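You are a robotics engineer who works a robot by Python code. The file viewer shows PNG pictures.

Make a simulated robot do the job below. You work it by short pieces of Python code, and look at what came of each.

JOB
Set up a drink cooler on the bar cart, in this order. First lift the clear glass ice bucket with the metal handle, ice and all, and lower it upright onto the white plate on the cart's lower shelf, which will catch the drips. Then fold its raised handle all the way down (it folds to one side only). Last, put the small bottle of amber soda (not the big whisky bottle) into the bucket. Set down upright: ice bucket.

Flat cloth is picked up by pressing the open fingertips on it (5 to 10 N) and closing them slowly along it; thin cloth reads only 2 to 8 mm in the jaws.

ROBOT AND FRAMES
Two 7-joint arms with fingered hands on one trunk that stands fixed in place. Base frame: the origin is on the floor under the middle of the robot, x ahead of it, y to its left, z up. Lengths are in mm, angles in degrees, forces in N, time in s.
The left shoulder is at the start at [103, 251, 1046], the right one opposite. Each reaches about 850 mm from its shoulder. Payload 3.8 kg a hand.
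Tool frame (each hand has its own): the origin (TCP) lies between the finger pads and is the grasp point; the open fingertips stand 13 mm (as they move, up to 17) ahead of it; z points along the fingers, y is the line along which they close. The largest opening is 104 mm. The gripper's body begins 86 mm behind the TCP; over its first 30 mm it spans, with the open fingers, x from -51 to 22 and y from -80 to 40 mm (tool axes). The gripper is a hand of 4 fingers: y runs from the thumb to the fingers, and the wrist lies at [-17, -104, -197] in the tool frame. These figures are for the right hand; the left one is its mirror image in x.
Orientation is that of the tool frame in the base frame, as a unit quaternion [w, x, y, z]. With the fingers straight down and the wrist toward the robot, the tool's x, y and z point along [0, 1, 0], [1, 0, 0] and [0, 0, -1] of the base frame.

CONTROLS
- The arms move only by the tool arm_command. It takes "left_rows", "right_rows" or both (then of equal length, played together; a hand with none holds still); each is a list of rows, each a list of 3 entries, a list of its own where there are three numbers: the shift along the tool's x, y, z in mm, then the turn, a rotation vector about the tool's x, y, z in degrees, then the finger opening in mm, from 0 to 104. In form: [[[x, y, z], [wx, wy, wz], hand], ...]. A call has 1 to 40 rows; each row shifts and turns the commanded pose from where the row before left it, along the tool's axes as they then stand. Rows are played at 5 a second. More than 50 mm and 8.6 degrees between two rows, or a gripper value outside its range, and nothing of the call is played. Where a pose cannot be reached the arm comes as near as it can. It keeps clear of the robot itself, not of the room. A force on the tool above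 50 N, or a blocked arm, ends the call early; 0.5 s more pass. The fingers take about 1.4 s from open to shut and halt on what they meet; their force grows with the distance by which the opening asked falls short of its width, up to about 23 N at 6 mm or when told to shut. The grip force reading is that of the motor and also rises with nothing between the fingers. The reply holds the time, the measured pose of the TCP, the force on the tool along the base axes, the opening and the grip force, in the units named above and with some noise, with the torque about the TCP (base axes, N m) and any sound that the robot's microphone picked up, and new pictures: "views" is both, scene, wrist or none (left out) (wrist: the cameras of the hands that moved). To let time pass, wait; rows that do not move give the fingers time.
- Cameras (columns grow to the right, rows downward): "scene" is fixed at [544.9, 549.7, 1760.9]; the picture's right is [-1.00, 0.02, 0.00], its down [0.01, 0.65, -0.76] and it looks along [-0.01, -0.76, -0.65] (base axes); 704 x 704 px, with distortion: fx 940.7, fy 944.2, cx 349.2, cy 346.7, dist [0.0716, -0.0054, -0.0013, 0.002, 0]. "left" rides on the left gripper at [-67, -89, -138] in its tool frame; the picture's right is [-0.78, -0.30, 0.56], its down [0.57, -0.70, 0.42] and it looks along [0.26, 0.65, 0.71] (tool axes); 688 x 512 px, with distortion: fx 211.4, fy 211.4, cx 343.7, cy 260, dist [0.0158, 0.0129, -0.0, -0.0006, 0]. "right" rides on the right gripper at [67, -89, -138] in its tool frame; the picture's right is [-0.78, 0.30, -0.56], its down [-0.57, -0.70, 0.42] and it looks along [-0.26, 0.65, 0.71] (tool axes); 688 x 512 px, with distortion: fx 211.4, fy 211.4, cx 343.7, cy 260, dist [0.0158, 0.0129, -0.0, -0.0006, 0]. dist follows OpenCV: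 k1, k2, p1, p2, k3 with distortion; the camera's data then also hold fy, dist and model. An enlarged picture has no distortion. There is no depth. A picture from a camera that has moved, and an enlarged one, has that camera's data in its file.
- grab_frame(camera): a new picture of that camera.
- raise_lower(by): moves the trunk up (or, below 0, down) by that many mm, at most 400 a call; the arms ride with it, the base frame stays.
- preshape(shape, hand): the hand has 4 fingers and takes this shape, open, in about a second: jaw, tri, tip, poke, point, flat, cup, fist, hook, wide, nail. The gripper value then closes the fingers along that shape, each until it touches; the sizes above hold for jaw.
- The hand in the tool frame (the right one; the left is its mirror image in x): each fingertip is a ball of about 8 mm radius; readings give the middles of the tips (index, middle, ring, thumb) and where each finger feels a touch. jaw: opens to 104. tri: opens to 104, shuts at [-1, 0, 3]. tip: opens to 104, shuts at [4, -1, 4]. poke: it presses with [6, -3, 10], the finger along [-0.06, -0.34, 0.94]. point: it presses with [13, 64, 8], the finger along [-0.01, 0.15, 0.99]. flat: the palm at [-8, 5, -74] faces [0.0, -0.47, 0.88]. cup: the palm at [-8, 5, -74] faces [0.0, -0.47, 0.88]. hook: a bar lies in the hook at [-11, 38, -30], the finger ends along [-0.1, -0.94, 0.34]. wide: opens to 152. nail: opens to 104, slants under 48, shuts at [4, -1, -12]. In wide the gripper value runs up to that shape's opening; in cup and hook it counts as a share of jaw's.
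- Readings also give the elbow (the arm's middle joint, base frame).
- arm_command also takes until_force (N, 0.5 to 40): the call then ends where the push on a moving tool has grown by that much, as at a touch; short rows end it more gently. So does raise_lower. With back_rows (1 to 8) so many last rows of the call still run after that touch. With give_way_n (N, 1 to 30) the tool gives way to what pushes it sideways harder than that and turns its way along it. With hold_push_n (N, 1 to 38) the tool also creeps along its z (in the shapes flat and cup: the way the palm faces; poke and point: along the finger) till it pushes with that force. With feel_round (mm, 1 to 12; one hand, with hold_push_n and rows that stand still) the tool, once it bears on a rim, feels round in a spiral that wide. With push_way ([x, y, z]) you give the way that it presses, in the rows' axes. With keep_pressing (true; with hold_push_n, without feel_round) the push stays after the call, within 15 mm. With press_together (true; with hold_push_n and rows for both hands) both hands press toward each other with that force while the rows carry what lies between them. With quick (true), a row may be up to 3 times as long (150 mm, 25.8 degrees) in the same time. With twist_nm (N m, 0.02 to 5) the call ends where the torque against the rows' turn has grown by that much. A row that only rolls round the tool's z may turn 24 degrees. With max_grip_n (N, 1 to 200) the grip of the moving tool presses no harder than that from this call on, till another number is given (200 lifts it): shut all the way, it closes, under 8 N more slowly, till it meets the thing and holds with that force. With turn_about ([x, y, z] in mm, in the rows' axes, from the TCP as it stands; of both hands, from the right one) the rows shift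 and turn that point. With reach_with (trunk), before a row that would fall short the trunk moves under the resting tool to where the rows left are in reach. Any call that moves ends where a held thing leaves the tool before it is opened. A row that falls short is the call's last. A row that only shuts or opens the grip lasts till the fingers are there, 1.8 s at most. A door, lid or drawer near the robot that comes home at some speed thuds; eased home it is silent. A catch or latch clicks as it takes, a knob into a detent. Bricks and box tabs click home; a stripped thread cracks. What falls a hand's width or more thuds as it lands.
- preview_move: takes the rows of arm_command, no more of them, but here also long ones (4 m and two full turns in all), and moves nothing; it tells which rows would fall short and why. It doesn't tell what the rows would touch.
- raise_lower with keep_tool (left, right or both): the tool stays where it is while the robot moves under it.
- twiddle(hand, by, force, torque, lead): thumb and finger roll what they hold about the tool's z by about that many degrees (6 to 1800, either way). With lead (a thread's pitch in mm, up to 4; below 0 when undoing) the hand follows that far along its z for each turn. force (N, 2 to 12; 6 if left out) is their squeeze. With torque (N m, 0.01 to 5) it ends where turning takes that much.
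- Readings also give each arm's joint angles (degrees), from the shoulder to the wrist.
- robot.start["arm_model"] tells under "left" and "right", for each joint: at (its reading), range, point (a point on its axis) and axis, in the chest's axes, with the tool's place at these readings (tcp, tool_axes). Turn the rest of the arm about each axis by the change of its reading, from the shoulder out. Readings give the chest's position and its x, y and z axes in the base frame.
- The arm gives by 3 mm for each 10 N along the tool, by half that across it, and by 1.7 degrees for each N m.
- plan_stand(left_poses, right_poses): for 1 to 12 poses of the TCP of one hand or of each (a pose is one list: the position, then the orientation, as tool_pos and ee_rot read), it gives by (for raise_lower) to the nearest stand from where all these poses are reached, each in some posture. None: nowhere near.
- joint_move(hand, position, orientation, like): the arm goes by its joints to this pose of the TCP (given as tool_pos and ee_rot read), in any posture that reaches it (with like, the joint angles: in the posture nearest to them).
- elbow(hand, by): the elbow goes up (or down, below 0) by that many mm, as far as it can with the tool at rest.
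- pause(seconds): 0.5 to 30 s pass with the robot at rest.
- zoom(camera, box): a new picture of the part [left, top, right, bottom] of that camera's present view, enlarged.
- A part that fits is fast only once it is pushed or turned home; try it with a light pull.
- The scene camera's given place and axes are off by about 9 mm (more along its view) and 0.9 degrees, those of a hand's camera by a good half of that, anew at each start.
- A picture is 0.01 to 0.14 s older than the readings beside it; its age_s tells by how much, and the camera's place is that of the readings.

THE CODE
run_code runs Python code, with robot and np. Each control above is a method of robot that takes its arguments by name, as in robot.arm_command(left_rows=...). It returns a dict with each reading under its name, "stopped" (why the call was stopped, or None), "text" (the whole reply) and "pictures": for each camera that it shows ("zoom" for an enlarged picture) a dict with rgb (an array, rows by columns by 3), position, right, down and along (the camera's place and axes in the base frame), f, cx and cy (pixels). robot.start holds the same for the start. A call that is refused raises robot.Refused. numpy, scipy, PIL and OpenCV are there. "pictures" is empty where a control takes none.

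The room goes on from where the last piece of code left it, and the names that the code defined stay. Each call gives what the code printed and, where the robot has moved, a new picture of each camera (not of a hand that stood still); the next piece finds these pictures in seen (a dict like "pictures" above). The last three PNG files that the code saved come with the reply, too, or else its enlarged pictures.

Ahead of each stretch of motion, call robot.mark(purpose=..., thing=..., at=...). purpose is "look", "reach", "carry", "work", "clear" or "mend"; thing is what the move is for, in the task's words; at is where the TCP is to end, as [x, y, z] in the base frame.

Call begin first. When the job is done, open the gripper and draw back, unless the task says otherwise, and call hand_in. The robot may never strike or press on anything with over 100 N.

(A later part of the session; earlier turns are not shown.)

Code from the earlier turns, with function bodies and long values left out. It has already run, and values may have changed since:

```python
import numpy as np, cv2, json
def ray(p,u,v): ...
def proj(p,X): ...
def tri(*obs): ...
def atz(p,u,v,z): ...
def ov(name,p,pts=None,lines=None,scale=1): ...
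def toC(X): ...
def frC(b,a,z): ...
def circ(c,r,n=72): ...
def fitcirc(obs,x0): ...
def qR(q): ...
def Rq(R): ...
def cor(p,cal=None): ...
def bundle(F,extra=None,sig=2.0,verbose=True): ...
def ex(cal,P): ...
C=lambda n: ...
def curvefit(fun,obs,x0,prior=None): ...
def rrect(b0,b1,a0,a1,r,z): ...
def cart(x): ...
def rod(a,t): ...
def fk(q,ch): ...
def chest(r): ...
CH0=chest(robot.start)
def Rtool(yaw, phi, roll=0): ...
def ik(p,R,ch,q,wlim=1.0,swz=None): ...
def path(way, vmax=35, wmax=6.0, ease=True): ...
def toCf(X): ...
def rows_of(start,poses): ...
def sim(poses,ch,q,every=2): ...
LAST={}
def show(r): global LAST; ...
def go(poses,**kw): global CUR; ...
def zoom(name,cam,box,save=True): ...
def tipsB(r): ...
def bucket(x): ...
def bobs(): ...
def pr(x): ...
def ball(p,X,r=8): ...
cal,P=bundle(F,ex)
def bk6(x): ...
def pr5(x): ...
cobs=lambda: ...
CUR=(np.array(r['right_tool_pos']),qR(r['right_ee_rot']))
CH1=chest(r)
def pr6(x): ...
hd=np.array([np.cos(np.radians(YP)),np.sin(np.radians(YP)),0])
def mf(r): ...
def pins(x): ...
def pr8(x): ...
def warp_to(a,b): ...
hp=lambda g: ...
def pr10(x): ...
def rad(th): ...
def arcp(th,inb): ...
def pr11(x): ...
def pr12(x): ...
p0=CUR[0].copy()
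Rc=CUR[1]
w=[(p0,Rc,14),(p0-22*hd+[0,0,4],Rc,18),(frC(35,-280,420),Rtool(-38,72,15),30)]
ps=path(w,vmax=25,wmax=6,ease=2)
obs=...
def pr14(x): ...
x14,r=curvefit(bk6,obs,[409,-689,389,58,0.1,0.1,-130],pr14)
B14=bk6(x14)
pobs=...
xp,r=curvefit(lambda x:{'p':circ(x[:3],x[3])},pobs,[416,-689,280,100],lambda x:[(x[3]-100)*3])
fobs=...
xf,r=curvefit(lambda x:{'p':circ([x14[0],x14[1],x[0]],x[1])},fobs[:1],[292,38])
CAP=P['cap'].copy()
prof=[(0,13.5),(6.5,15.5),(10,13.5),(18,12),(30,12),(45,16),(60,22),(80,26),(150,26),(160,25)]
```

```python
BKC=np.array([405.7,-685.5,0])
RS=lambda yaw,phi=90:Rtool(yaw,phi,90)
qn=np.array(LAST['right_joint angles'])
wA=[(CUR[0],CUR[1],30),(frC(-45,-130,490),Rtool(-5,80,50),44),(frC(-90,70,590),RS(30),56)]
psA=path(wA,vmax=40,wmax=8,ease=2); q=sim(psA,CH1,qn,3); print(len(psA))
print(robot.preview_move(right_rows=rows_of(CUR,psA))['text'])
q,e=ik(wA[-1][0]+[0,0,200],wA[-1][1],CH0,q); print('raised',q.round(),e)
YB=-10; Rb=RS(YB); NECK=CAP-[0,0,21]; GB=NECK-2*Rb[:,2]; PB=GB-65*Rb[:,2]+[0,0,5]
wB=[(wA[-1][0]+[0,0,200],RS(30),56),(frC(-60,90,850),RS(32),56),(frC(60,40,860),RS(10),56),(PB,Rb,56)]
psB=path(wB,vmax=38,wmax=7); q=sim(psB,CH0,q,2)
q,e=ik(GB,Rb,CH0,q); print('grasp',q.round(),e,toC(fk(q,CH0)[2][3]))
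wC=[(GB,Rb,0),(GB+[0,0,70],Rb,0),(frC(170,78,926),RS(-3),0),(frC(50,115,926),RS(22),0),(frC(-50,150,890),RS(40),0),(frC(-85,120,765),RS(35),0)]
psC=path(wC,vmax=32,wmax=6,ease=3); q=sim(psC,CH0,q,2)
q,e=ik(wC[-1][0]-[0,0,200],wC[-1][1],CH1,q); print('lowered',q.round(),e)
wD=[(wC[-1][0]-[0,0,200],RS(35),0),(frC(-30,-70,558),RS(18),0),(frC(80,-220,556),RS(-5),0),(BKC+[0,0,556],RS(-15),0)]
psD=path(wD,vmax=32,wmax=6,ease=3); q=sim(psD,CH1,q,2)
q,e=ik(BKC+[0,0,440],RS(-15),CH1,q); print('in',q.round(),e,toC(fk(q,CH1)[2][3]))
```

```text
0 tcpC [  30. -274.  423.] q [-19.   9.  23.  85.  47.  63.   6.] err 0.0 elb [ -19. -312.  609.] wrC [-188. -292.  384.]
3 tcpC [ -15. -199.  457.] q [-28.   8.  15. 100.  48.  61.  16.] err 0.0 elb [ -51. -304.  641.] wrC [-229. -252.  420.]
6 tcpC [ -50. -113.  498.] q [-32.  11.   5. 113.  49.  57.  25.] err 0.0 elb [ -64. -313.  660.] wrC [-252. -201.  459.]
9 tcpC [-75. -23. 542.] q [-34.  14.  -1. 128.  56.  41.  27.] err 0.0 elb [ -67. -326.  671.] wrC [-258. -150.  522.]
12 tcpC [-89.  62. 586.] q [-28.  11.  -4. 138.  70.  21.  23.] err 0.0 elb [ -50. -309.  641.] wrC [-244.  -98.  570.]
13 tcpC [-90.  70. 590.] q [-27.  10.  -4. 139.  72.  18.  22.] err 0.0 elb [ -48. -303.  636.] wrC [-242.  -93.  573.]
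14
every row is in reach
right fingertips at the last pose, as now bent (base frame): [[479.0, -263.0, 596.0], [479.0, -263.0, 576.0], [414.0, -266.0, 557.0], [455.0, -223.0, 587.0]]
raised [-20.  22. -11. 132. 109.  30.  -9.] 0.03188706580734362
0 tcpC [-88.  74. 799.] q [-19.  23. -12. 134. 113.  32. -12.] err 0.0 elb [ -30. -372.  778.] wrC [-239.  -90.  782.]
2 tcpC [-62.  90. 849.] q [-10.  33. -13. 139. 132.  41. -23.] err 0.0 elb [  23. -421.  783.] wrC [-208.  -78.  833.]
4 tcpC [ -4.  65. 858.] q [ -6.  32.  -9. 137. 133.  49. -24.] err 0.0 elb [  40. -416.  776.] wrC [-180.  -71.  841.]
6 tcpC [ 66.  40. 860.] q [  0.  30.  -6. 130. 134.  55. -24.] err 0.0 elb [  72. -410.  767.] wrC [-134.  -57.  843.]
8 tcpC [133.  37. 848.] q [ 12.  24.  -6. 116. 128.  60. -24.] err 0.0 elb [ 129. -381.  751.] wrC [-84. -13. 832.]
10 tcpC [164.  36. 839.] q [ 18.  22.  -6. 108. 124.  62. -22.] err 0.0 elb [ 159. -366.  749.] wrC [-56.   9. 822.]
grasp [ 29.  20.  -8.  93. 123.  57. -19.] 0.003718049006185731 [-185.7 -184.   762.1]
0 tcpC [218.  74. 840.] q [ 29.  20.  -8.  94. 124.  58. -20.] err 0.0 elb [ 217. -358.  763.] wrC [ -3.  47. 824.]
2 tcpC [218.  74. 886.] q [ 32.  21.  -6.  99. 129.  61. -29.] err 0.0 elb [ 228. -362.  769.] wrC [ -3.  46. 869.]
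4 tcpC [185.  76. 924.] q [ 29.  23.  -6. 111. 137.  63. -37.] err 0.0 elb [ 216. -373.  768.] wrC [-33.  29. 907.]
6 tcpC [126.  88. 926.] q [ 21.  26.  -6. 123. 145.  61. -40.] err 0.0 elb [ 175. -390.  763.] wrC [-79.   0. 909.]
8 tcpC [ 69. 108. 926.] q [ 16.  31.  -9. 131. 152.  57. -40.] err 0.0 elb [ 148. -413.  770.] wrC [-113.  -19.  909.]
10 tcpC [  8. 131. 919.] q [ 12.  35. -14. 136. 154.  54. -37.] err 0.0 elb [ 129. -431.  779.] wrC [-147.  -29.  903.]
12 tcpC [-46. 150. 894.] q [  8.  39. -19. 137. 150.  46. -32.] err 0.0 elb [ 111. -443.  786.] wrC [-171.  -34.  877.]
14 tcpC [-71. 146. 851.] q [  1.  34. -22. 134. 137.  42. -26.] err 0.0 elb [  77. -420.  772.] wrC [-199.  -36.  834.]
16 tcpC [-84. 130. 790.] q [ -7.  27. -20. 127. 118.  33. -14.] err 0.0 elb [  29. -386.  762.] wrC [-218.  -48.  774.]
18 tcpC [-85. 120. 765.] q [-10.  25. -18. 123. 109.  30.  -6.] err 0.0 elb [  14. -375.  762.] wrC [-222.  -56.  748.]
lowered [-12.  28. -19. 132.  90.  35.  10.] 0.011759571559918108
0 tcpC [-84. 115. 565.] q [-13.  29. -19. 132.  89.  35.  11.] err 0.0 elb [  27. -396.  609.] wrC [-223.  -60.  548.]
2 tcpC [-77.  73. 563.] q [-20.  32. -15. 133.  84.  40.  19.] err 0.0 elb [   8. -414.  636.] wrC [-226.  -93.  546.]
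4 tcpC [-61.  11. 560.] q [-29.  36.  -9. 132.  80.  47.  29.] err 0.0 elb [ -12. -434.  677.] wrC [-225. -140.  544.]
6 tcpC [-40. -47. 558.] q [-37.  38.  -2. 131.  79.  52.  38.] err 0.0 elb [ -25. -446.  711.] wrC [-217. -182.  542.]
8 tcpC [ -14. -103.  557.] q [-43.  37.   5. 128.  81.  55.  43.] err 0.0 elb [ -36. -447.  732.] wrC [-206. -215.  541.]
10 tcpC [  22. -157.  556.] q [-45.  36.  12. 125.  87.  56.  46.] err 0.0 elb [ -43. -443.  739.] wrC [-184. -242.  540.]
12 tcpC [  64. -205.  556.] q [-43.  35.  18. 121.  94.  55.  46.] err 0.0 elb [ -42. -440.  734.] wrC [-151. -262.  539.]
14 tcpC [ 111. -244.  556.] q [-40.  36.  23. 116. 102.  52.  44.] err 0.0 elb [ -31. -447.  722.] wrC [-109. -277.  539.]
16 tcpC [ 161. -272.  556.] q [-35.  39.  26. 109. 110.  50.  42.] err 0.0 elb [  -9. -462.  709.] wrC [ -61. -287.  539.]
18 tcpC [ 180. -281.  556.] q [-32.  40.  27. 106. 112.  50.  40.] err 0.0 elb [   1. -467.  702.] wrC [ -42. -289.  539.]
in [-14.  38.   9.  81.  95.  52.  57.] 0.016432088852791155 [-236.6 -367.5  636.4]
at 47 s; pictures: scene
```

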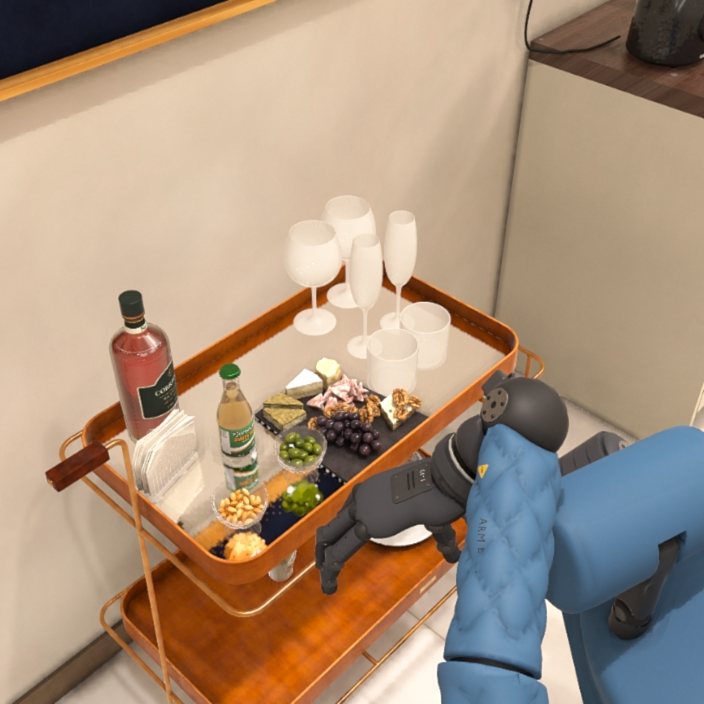

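```python
robot.mark(purpose='reach',thing='small bottle of amber soda',at=GB.tolist())
r=go(psA)
if r['stopped'] is None:
    r=robot.raise_lower(by=200); show(r)
    CUR=(np.array(r['right_tool_pos']),qR(r['right_ee_rot'])); CH2=chest(r)
    wB=[(CUR[0],CUR[1],56),(frC(-60,90,850),RS(32),56),(frC(60,40,860),RS(10),56),(PB,Rb,56)]
    psB=path(wB,vmax=38,wmax=7)
    print(robot.preview_move(right_rows=rows_of(CUR,psB+[(GB,Rb,56)]+psC[1::2]))['text'])
    q=sim(psB,CH2,np.array(r['right_joint angles']),3)
```

```text
stopped: None
time_s 50.7
right_tool_pos [463.3, -245.8, 586.5]
right_contact_force [0.5, -0.1, -0.6]
right_moment [-0.01, 0.04, 0.03]
right_opening 54.7
right_gripper_force 0.1
right_fingertips [[9.9, 34.5, 3.0], [-10.6, 34.9, 4.7], [-30.5, -7.1, -54.5], [-0.8, -35.6, 3.1]]
right_joint angles [-26.4, 16.2, -7.5, 139.4, 77.8, 25.2, 16.6]
right_elbow [-41.5, -336.8, 638.3]
chest position [181.0, -0.3, 848.0]
C [-89.7  70.4 586.5]
err [ 0.4  0.1 -3.5] [-0.1 -0.  -0.1]
stopped: None
time_s 53.7
right_tool_pos [464.2, -245.5, 786.2]
right_contact_force [0.6, 0.4, 0.2]
right_moment [-0.01, 0.0, 0.01]
right_opening 54.7
right_gripper_force 0.0
right_fingertips [[9.9, 34.5, 3.0], [-11.2, 36.5, 3.7], [-30.5, -7.1, -54.5], [-0.8, -35.6, 3.1]]
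right_joint angles [-20.8, 20.1, -10.9, 132.3, 108.7, 28.8, -9.7]
right_elbow [-39.6, -356.0, 775.5]
chest position [87.0, -0.5, 1048.9]
C [-89.3  71.2 786.2]
every row is in reach
right fingertips at the last pose, as now bent (base frame): [[527.0, -238.0, 783.0], [528.0, -239.0, 762.0], [456.0, -237.0, 742.0], [485.0, -181.0, 773.0]]
0 tcpC [-87.  75. 796.] q [-19.  22. -12. 133. 113.  31. -13.] err 0.0 elb [ -31. -365.  775.] wrC [-239.  -88.  780.]
3 tcpC [-39.  84. 854.] q [ -8.  32. -12. 138. 133.  45. -25.] err 0.0 elb [  32. -413.  775.] wrC [-199.  -71.  837.]
6 tcpC [ 65.  40. 860.] q [  0.  30.  -5. 130. 135.  55. -25.] err 0.0 elb [  71. -408.  765.] wrC [-135.  -58.  843.]
9 tcpC [156.  37. 841.] q [ 16.  22.  -6. 110. 125.  61. -23.] err 0.0 elb [ 151. -367.  748.] wrC [-64.   4. 824.]
10 tcpC [164.  36. 839.] q [ 18.  21.  -6. 108. 124.  61. -22.] err 0.0 elb [ 158. -363.  748.] wrC [-56.   9. 822.]
at 54 s; pictures: scene, right, left
```

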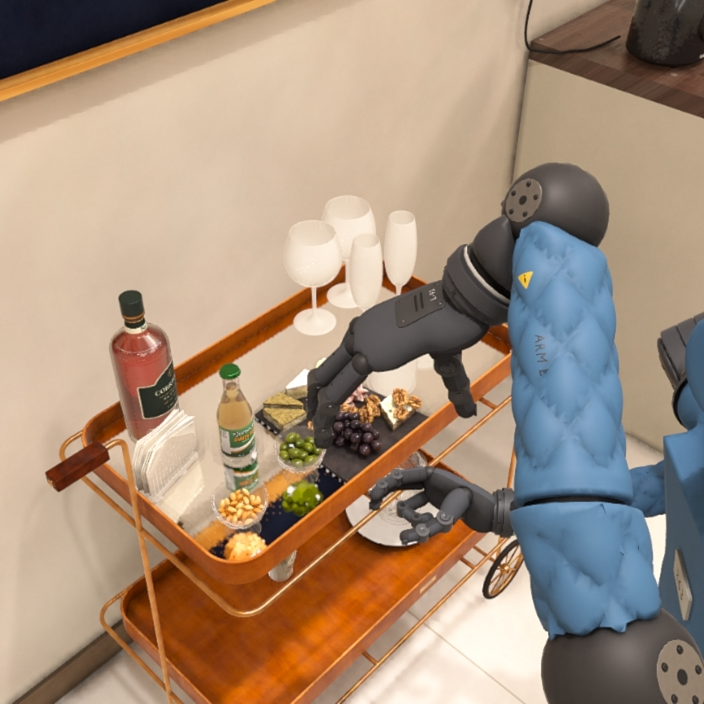

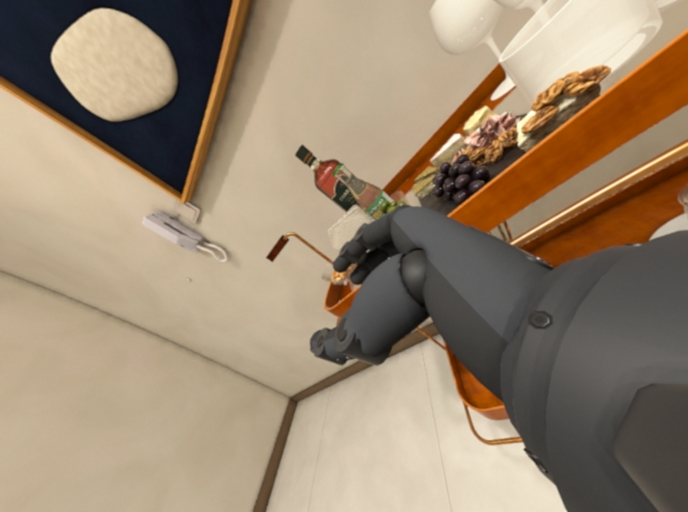

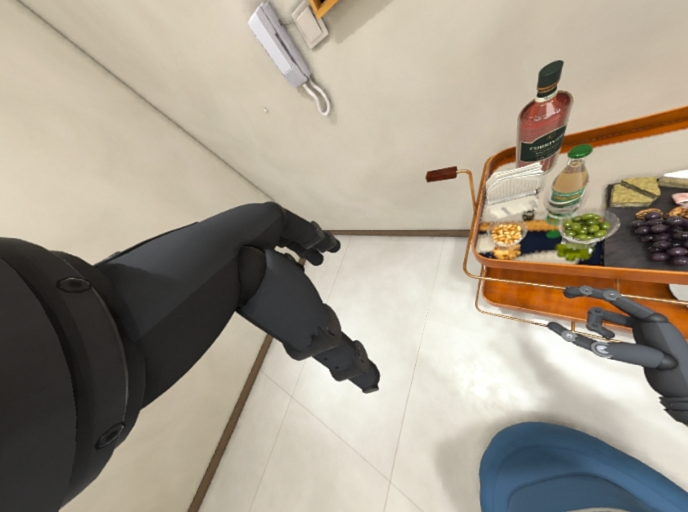

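```python
robot.mark(purpose='reach',thing='small bottle of amber soda',at=GB.tolist())
r=go(psB); PB_R=dict(r); t=tipsB(r)
zoom('r15_b','right',[230,190,430,390],save=False); zoom('s15_b','scene',[195,330,355,490],save=False); zoom('s15_k','scene',[335,430,455,550])
p=C('r15_b'); ov('o1',p,lines=[circ(CAP-[0,0,d],r_) for d,r_ in prof[:8]]+[ball(p,k) for k in t[[0,1,3]]],scale=1.4)
p=C('s15_b'); ov('o2',p,lines=[ball(p,k) for k in t[[0,1,3]]],pts=[CAP],scale=1.2)
```

```text
stopped: None
time_s 56.8
right_tool_pos [618.5, -449.7, 839.3]
right_contact_force [0.1, -0.2, -0.2]
right_moment [-0.02, -0.01, 0.01]
right_opening 54.9
right_gripper_force 0.0
right_fingertips [[9.9, 34.5, 3.0], [-11.2, 36.5, 3.7], [-30.5, -7.1, -54.5], [0.1, -37.7, 3.4]]
right_joint angles [17.1, 19.0, -4.0, 109.7, 123.3, 60.0, -24.3]
right_elbow [155.3, -351.4, 743.9]
chest position [87.7, -1.0, 1047.4]
C [164.2  35.9 839.3]
err [-0.6 -0.2  0.6] [-0.  -0.4 -0.1]
at 57 s; pictures: scene, right, s15_k.png, o1.png, o2.png
```

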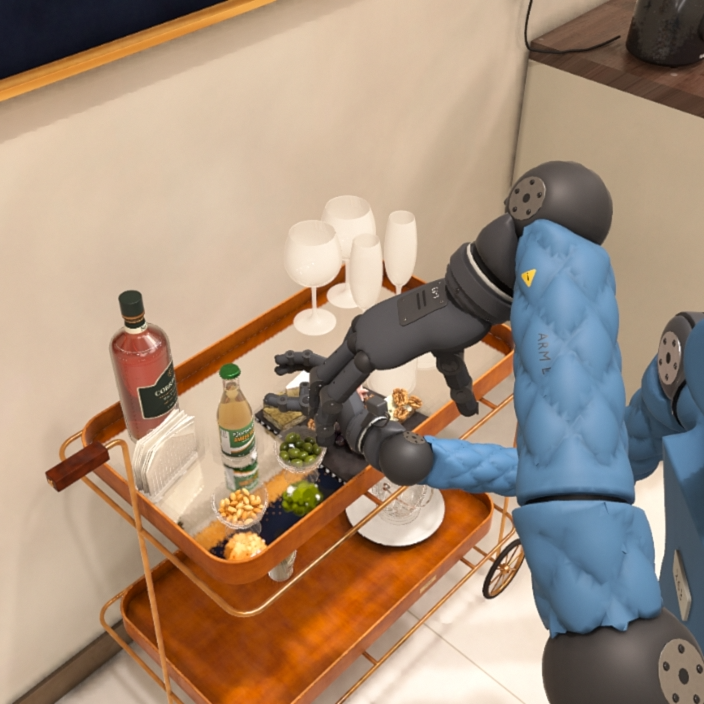

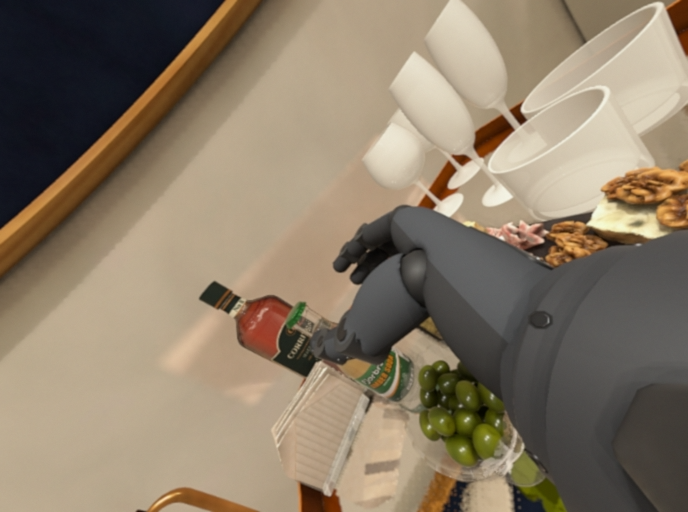

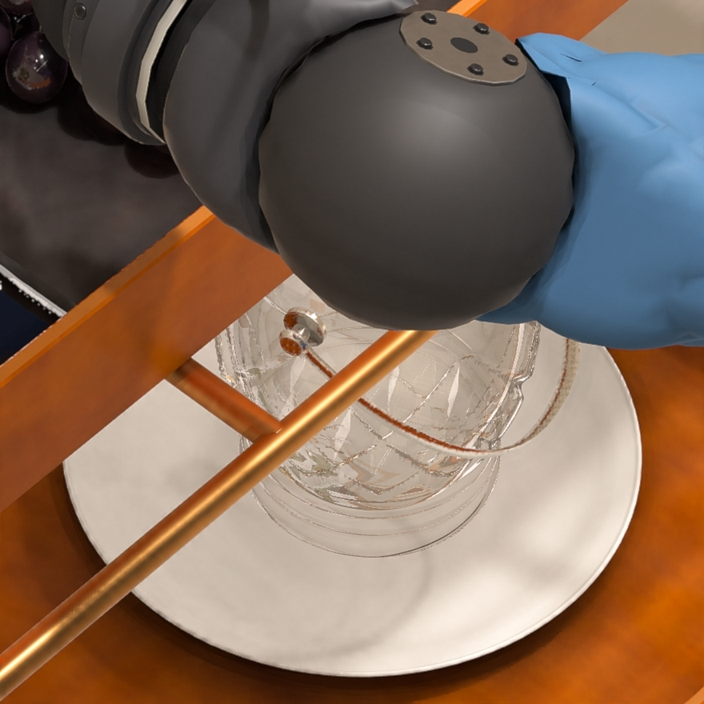

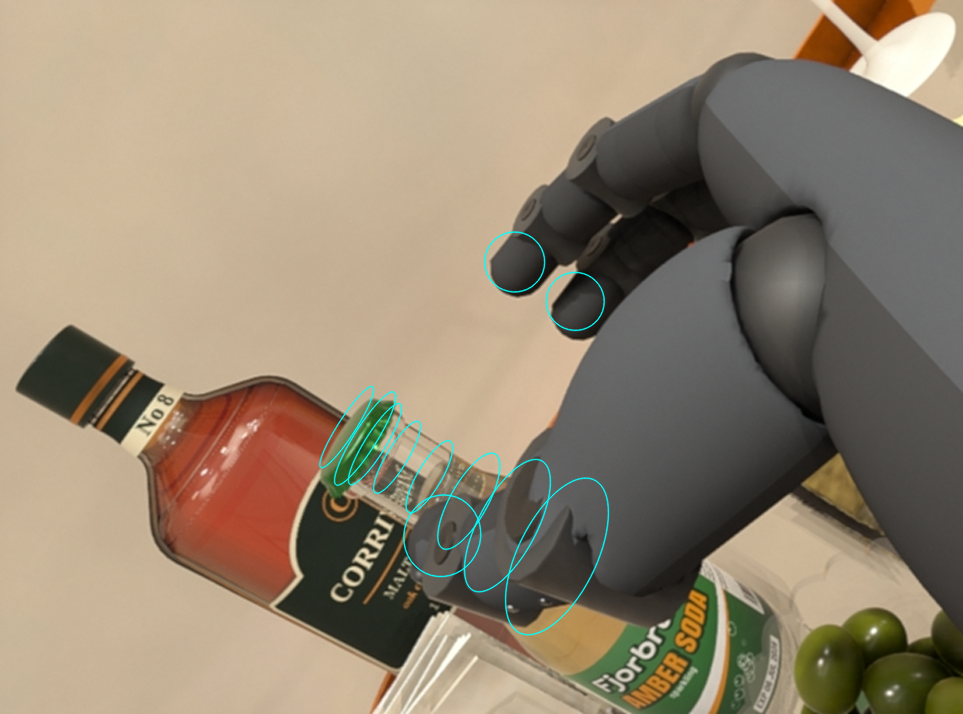

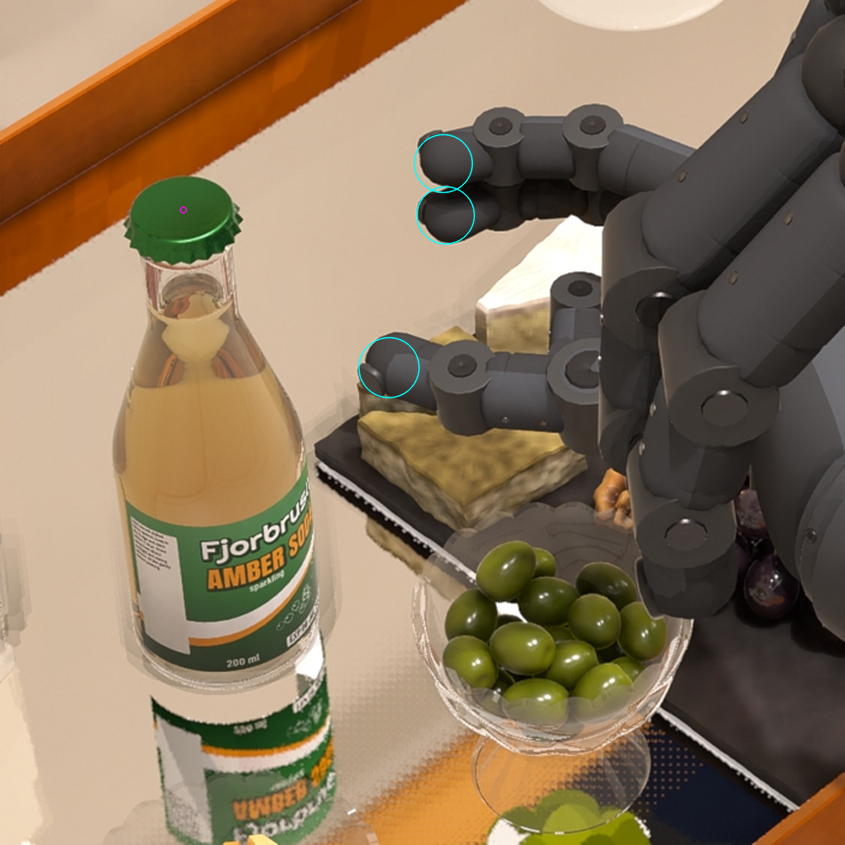

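```python
c2,e=tri((C('s15_b'),183/1.2,210/1.2),(C('r15_b'),352/1.4,446/1.4)); print(c2,e,CAP)
Rm=qR(PB_R['right_ee_rot']); print(Rm.T@(c2-PB_R['right_tool_pos']),Rm.T@(CAP-PB_R['right_tool_pos']))
CAP2=0.65*c2+0.35*CAP
GB=CAP2-[0,0,22]+0.5*Rb[:,2]; print(GB)
robot.mark(purpose='reach',thing='small bottle of amber soda',at=GB.tolist())
r=go(path([(CUR[0],CUR[1],56),(GB,Rb,48)],vmax=20)); t=tipsB(r)
zoom('r16_b','right',[260,220,400,360],save=False); zoom('s16_b','scene',[185,335,305,455],save=False)
p=C('r16_b'); ov('o1',p,lines=[circ(CAP2-[0,0,d],r_) for d,r_ in prof[:5]]+[ball(p,k) for k in t[[0,1,3]]],scale=1.4)
p=C('s16_b'); ov('o2',p,lines=[ball(p,k) for k in t[[0,1,3]]],pts=[CAP2],scale=1.2)
```

```text
[ 685.8 -459.1  852.2] [3.1, 3.1] [ 685.09443425 -461.08731733  854.65563472]
[12.41988472 -2.50685896 67.9964861 ] [14.87919537 -0.42837858 67.66617489]
[ 686.04545586 -459.88238515  831.05947215]
stopped: None
time_s 58.3
right_tool_pos [685.4, -459.4, 832.8]
right_contact_force [0.1, -0.2, 0.1]
right_moment [0.01, -0.04, -0.04]
right_opening 48.7
right_gripper_force 0.0
right_fingertips [[10.3, 32.1, 4.6], [-10.8, 32.3, 4.4], [-30.5, -7.1, -54.5], [0.6, -33.2, 2.8]]
right_joint angles [28.7, 17.7, -5.6, 93.6, 121.2, 55.5, -20.4]
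right_elbow [219.1, -346.4, 756.5]
chest position [88.0, -1.1, 1047.4]
C [218.4  76.4 832.8]
err [-0.6  0.5  1.7] [ 0.  -0.4 -0.1]
at 58 s; pictures: scene, right, o1.png, o2.png
```

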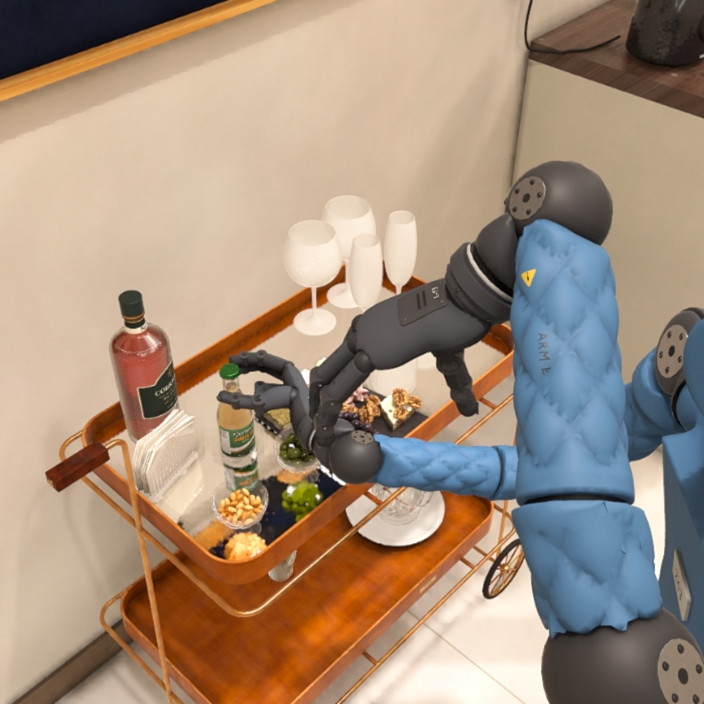

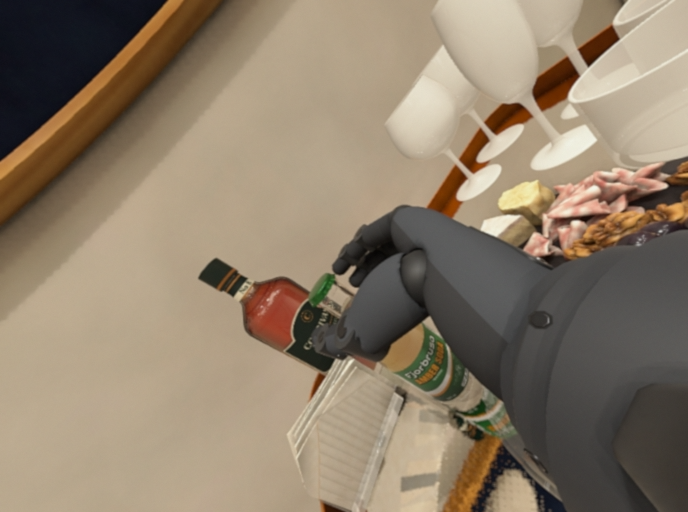

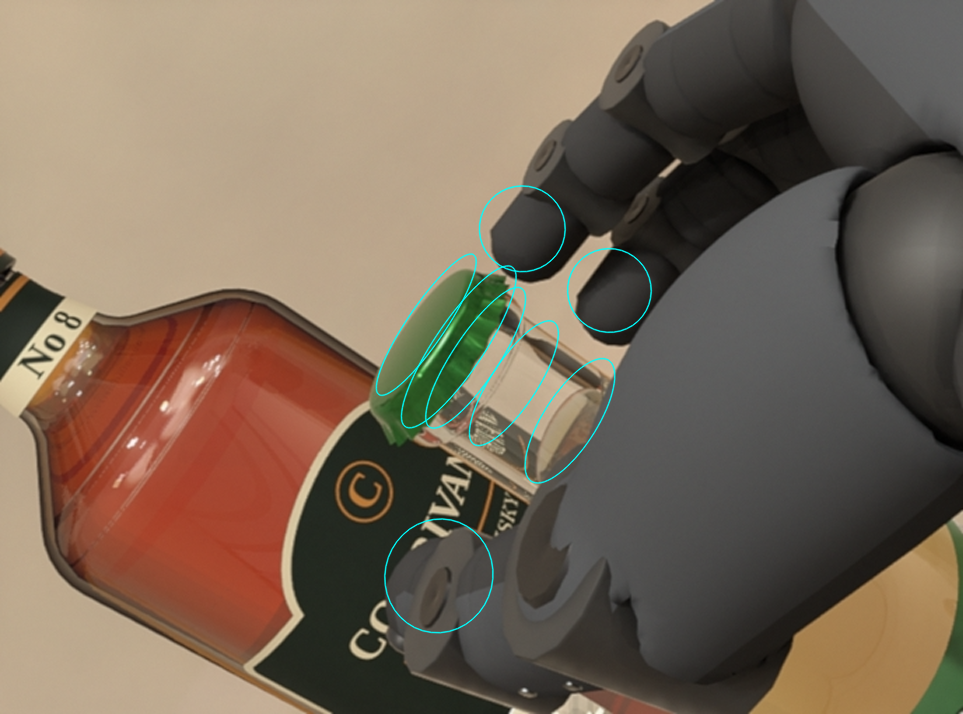

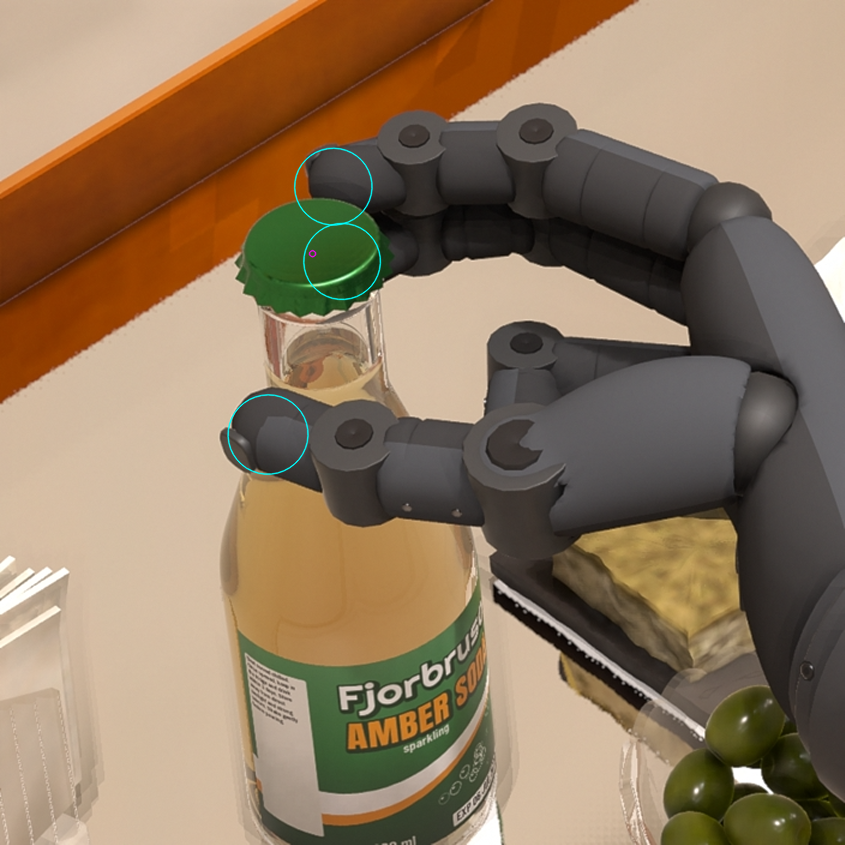

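```python
G3=CUR[0]+Rb@np.array([-2.0,-1.5,0.5])
robot.mark(purpose='reach',thing='small bottle of amber soda',at=G3.tolist())
r=go([(G3,Rb,38),(G3,Rb,0),(G3,Rb,0),(G3,Rb,0)]); mf(r)
if 15<r['right_opening']<34 and r['right_gripper_force']>8:
    robot.mark(purpose='carry',thing='small bottle of amber soda',at=(G3+[0,0,70]).tolist())
    r=go([(G3+[0,0,h],Rb,0) for h in (3,10,22,38,54,65,70)]); mf(r)
zoom('r17_b','right',[280,240,520,460]); zoom('s17_b','scene',[170,300,350,480])
```

```text
stopped: None
time_s 60.4
right_tool_pos [686.2, -458.9, 830.8]
right_contact_force [1.3, -0.6, -0.1]
right_moment [0.01, -0.01, 0.02]
right_opening 18.5
right_gripper_force 22.9
right_fingertips [[8.2, 17.0, 4.5], [-11.0, 16.9, 3.4], [-30.2, -6.4, -59.8], [0.2, -17.5, 1.6]]
right_joint angles [28.8, 17.5, -5.7, 93.2, 120.9, 55.5, -20.1]
right_elbow [216.1, -343.7, 756.2]
chest position [87.9, -1.1, 1047.4]
C [218.6  77.3 830.8]
>> right_touch: [[7.5, 12.0, 3.7], [-10.3, 11.6, 3.7], -, [0.3, -13.1, 1.8]]
err [-0.6 -0.4  1.7] [ 0.1 -0.2 -0.1]
['right_mean force: [0.28, -0.42, 0.55]', 'right_touch: [[7.5, 12.0, 3.7], [-10.3, 11.6, 3.7], -, [0.3, -13.1, 1.8]]']
stopped: None
time_s 62.2
right_tool_pos [685.8, -459.0, 902.6]
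right_contact_force [-0.2, 0.1, -3.0]
right_moment [0.0, -0.02, -0.03]
right_opening 18.1
right_gripper_force 23.1
right_fingertips [[8.1, 16.2, 4.7], [-11.0, 16.9, 3.4], [-29.2, -4.0, -65.3], [-0.8, -18.1, 1.8]]
right_joint angles [32.6, 18.4, -4.2, 101.7, 129.6, 60.4, -33.5]
right_elbow [234.4, -349.5, 766.3]
chest position [90.4, -0.8, 1048.0]
C [218.4  76.9 902.6]
>> right_touch: [[8.5, 11.4, 3.2], [-10.9, 12.2, 3.2], -, [0.1, -13.3, 2.5]]
err [-1.  -0.5  3.5] [ 0.1 -0.2 -0.1]
['right_touch: [[8.5, 11.4, 3.2], [-10.9, 12.2, 3.2], -, [0.1, -13.3, 2.5]]']
at 62 s; pictures: scene, right, r17_b.png, s17_b.png
```

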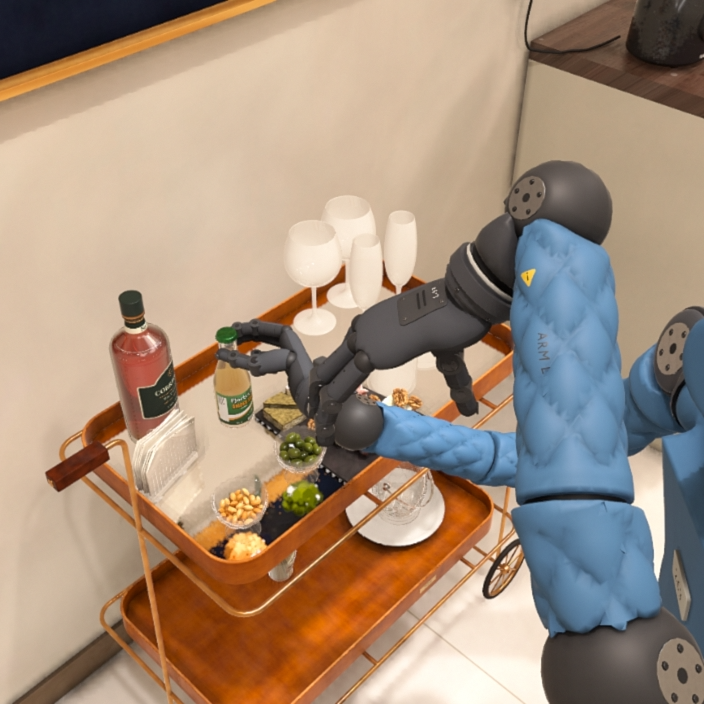

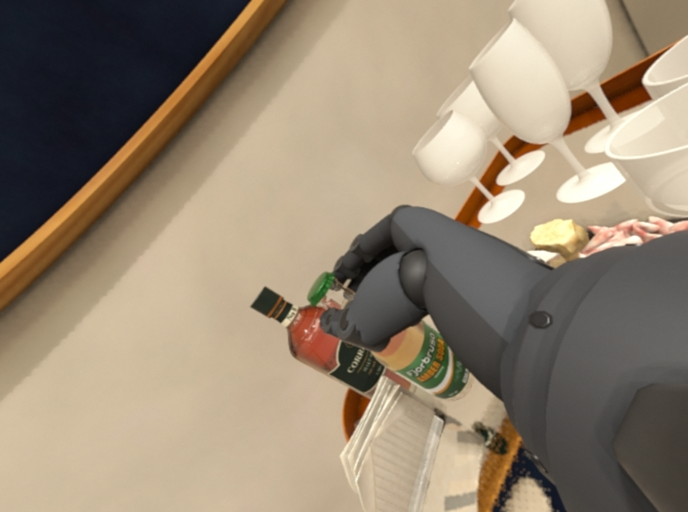

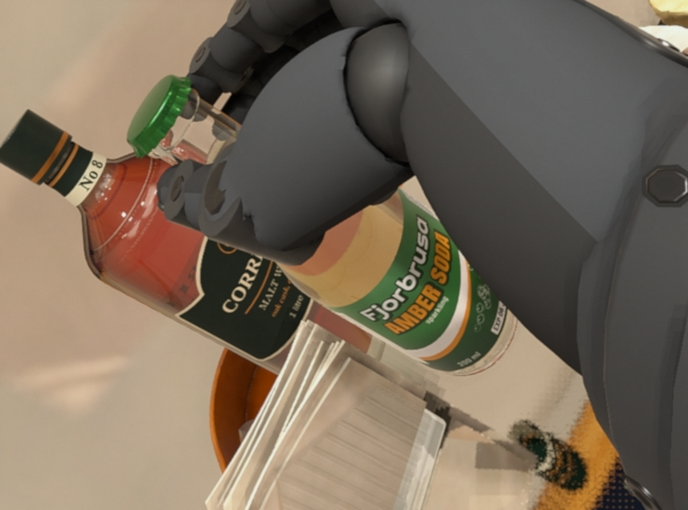

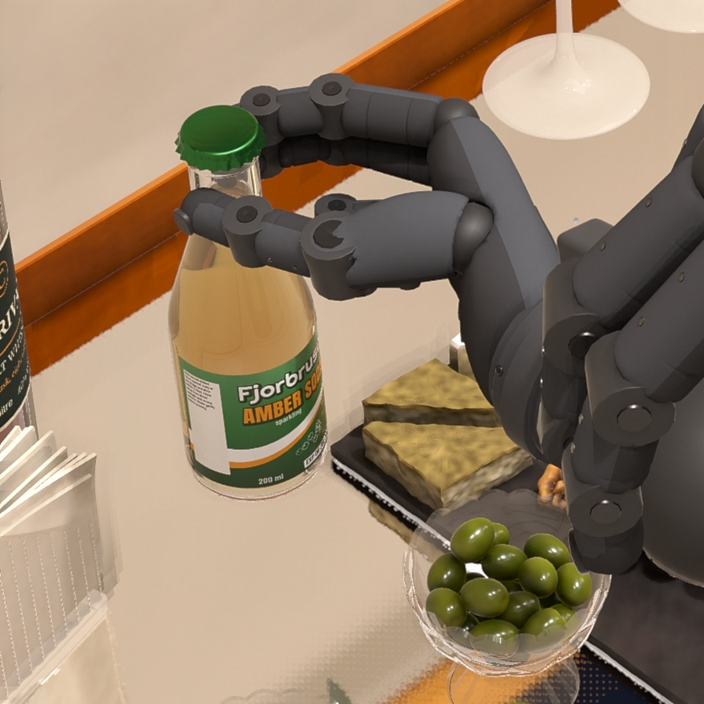

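```python
HB_R=dict(LAST)
zoom('s17_k','scene',[345,440,455,550])
def bott(x):
    top=np.array(x[:3]); ax=np.array([x[3],x[4],-1.]); ax/=np.linalg.norm(ax); e1=np.cross(ax,[0,1,0]); e1/=np.linalg.norm(e1); e2=np.cross(ax,e1); t=np.linspace(0,2*np.pi,73)[:,None]
    cc=lambda d,r:top+d*ax+r*(np.cos(t)*e1+np.sin(t)*e2)
    return {'b':cc(160,26),'t':cc(0,13.5),'bc':top+161*ax}
obs=[('b',C('s17_b'),np.array([(200,482),(255,499),(310,476)])),('b',C('r17_b'),np.array([(462,376),(495,361),(518,320)]))]
prb=lambda x:list(proj(C('s17_b'),x[:3])[0]-[219,131])+list(proj(C('r17_b'),x[:3])[0]-[148,109])
xbt,r=curvefit(bott,obs,[686,-459,926,0.001,0.001],prb); print(xbt.round(3),r)
Rm=qR(HB_R['right_ee_rot']); BOT=Rm.T@(bott(xbt)['bc']-HB_R['right_tool_pos']); print('bottom in tool',BOT,'top',Rm.T@(xbt[:3]-HB_R['right_tool_pos']))
ov('o1',C('s17_k'),lines=[B14['h'],B14['rim'],B14['base'],circ(xp[:3],xp[3])],pts=np.r_[B14['pv'],[[396.8,-693.8,310.5]]],scale=1.3)
ov('o2',C('r17_b'),lines=[bott(xbt)['b'],bott(xbt)['t']])
```

```text
[ 683.896 -454.503  925.28    -0.007   -0.013] [-1.8 -4.4 -4.7  3.2  1.5  1.9 -1.   4.1 -2.9 -5.3]
bottom in tool [-138.2890945    -1.54035826   -4.00639196] top [22.68366666 -4.13187695 -2.57314595]
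at 62 s; pictures: s17_k.png, o1.png, o2.png
```

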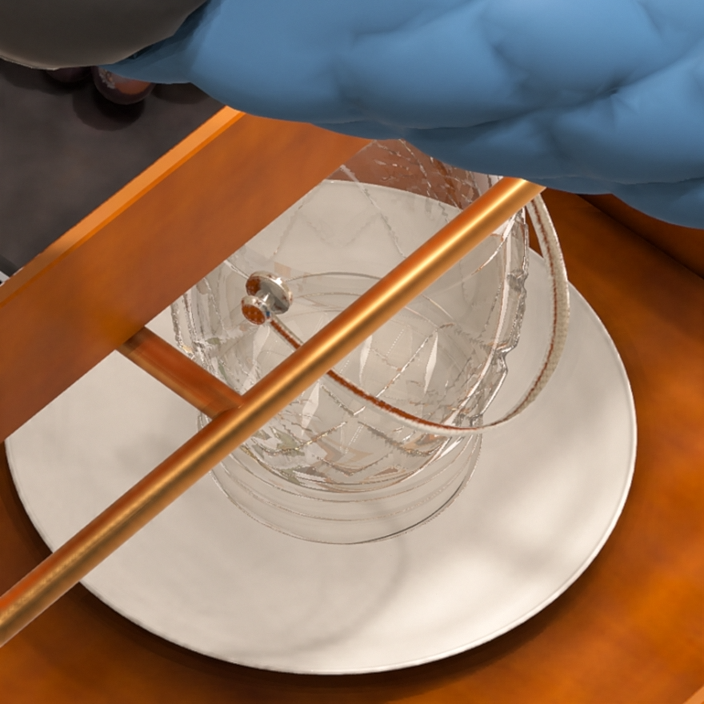

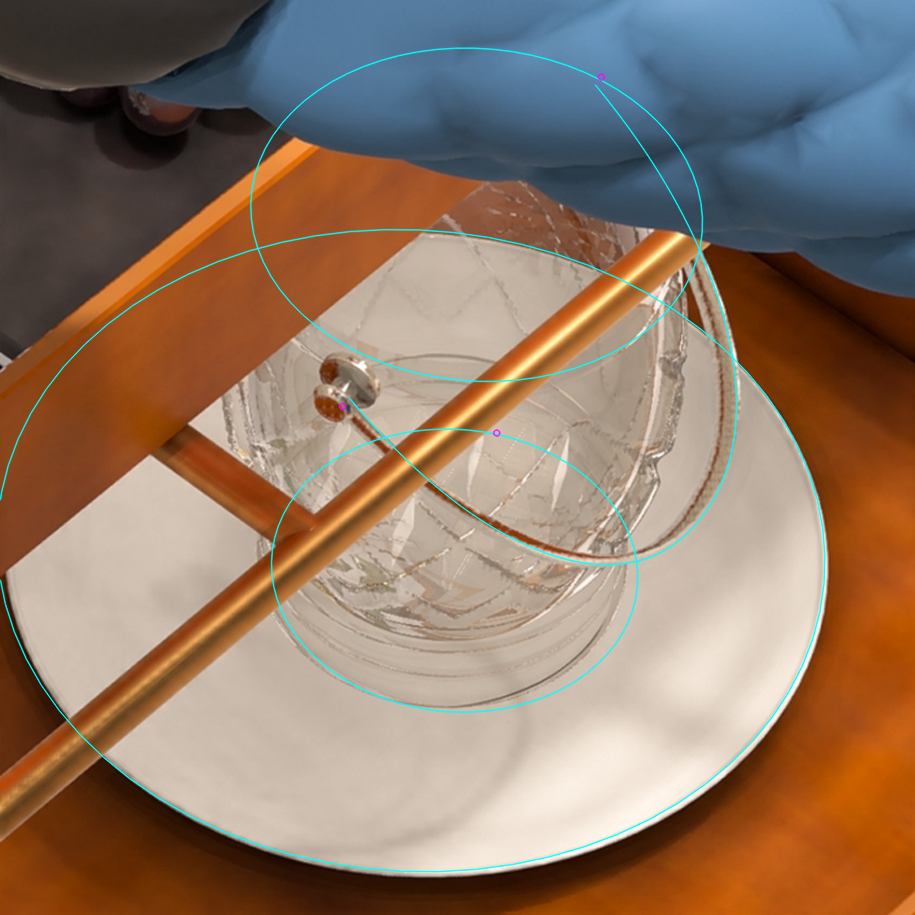

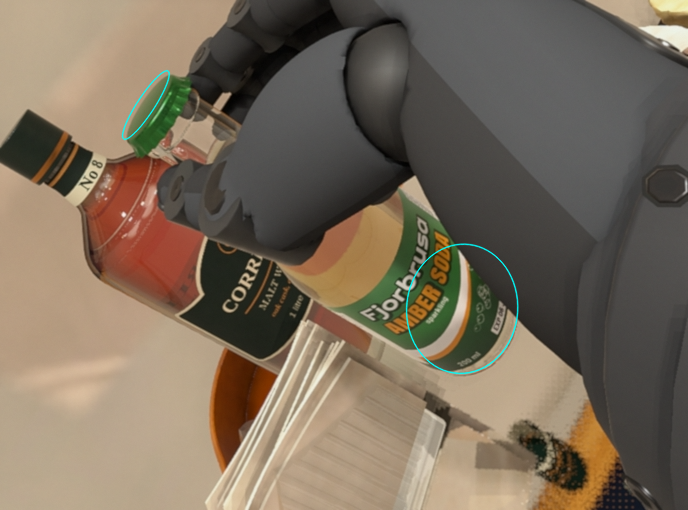

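```python
wC=[(CUR[0],Rb,0),(frC(178,78,925),RS(-4),0),(frC(50,115,926),RS(22),0),(frC(-50,150,890),RS(40),0),(frC(-85,115,760),RS(34),0)]
psC=path(wC,vmax=34,wmax=6,ease=3)
pv=robot.preview_move(right_rows=rows_of(CUR,psC))['text']; print(pv)
if pv.startswith('every row'):
    robot.mark(purpose='carry',thing='small bottle of amber soda',at=(wC[-1][0]-[0,0,200]).tolist())
    r=go(psC)
    if r['stopped'] is None and r['right_opening']>14:
        r=robot.raise_lower(by=-200); show(r)
        CUR=(np.array(r['right_tool_pos']),qR(r['right_ee_rot'])); CH3=chest(r)
        BKC=np.array([407.,-686.,0])
        wD=[(CUR[0],CUR[1],0),(frC(-30,-70,558),RS(18),0),(frC(80,-220,556),RS(-5),0),(BKC+[0,0,556],RS(-15),0)]
        psD=path(wD,vmax=32,wmax=6,ease=3)
        print(robot.preview_move(right_rows=rows_of(CUR,psD+[(BKC+[0,0,435],RS(-15),0)]))['text'])
        q=sim(psD,CH3,np.array(r['right_joint angles']),3)
```

```text
every row is in reach
right fingertips at the last pose, as now bent (base frame): [[510.0, -228.0, 769.0], [511.0, -229.0, 750.0], [442.0, -250.0, 730.0], [490.0, -201.0, 760.0]]
stopped: None
time_s 66.0
right_tool_pos [498.0, -216.6, 760.4]
right_contact_force [-1.1, -0.6, -3.2]
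right_moment [0.02, 0.0, 0.0]
right_opening 18.1
right_gripper_force 23.6
right_fingertips [[8.1, 16.2, 4.7], [-10.7, 16.4, 2.6], [-29.2, -4.0, -65.3], [0.2, -17.9, 2.4]]
right_joint angles [-14.8, 10.0, -8.6, 123.6, 108.9, 16.1, -14.9]
right_elbow [-19.5, -300.9, 750.2]
chest position [87.8, -2.2, 1049.5]
C [-85.8 115.5 760.4]
>> right_touch: [[8.0, 11.8, 2.9], [-11.6, 12.2, 2.4], -, [0.2, -13.0, 2.1]]
err [-0.2  1.   0.4] [-0.2 -0.2  0.1]
stopped: None
time_s 68.9
right_tool_pos [496.2, -217.0, 563.2]
right_contact_force [0.1, -0.5, -2.6]
right_moment [0.03, -0.04, 0.01]
right_opening 18.1
right_gripper_force 23.0
right_fingertips [[8.1, 16.2, 4.7], [-10.7, 16.4, 2.6], [-29.2, -4.0, -65.3], [0.2, -17.9, 2.4]]
right_joint angles [-17.1, 15.9, -11.1, 132.7, 80.3, 22.4, 13.4]
right_elbow [-3.4, -332.8, 603.2]
chest position [181.9, -0.8, 849.0]
C [-86.8 114.  563.2]
>> right_touch: [[8.1, 12.0, 2.3], [-11.5, 11.7, 2.2], -, [0.6, -12.0, 2.7]]
every row is in reach
right fingertips at the last pose, as now bent (base frame): [[408.0, -702.0, 440.0], [407.0, -702.0, 421.0], [346.0, -665.0, 403.0], [414.0, -669.0, 432.0]]
0 tcpC [-86. 109. 563.] q [-17.  17. -11. 132.  79.  23.  15.] err 0.0 elb [  -6. -338.  605.] wrC [-227.  -63.  545.]
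3 tcpC [-70.  37. 561.] q [-27.  23.  -6. 133.  74.  33.  29.] err 0.0 elb [ -32. -376.  650.] wrC [-228. -119.  543.]
6 tcpC [-39. -50. 558.] q [-38.  27.   4. 131.  73.  42.  42.] err 0.0 elb [ -52. -400.  699.] wrC [-217. -184.  542.]
9 tcpC [   5. -133.  557.] q [-42.  26.  14. 127.  78.  45.  48.] err 0.0 elb [ -65. -396.  718.] wrC [-195. -231.  540.]
12 tcpC [  65. -206.  556.] q [-39.  24.  24. 121.  89.  43.  46.] err 0.0 elb [ -60. -393.  705.] wrC [-150. -263.  539.]
15 tcpC [ 139. -260.  556.] q [-31.  28.  30. 113. 103.  41.  39.] err 0.0 elb [ -31. -415.  680.] wrC [ -82. -283.  539.]
18 tcpC [ 182. -281.  556.] q [-26.  32.  32. 107. 110.  40.  35.] err 0.0 elb [  -6. -433.  668.] wrC [ -41. -289.  539.]
at 69 s; pictures: scene, right, left
```

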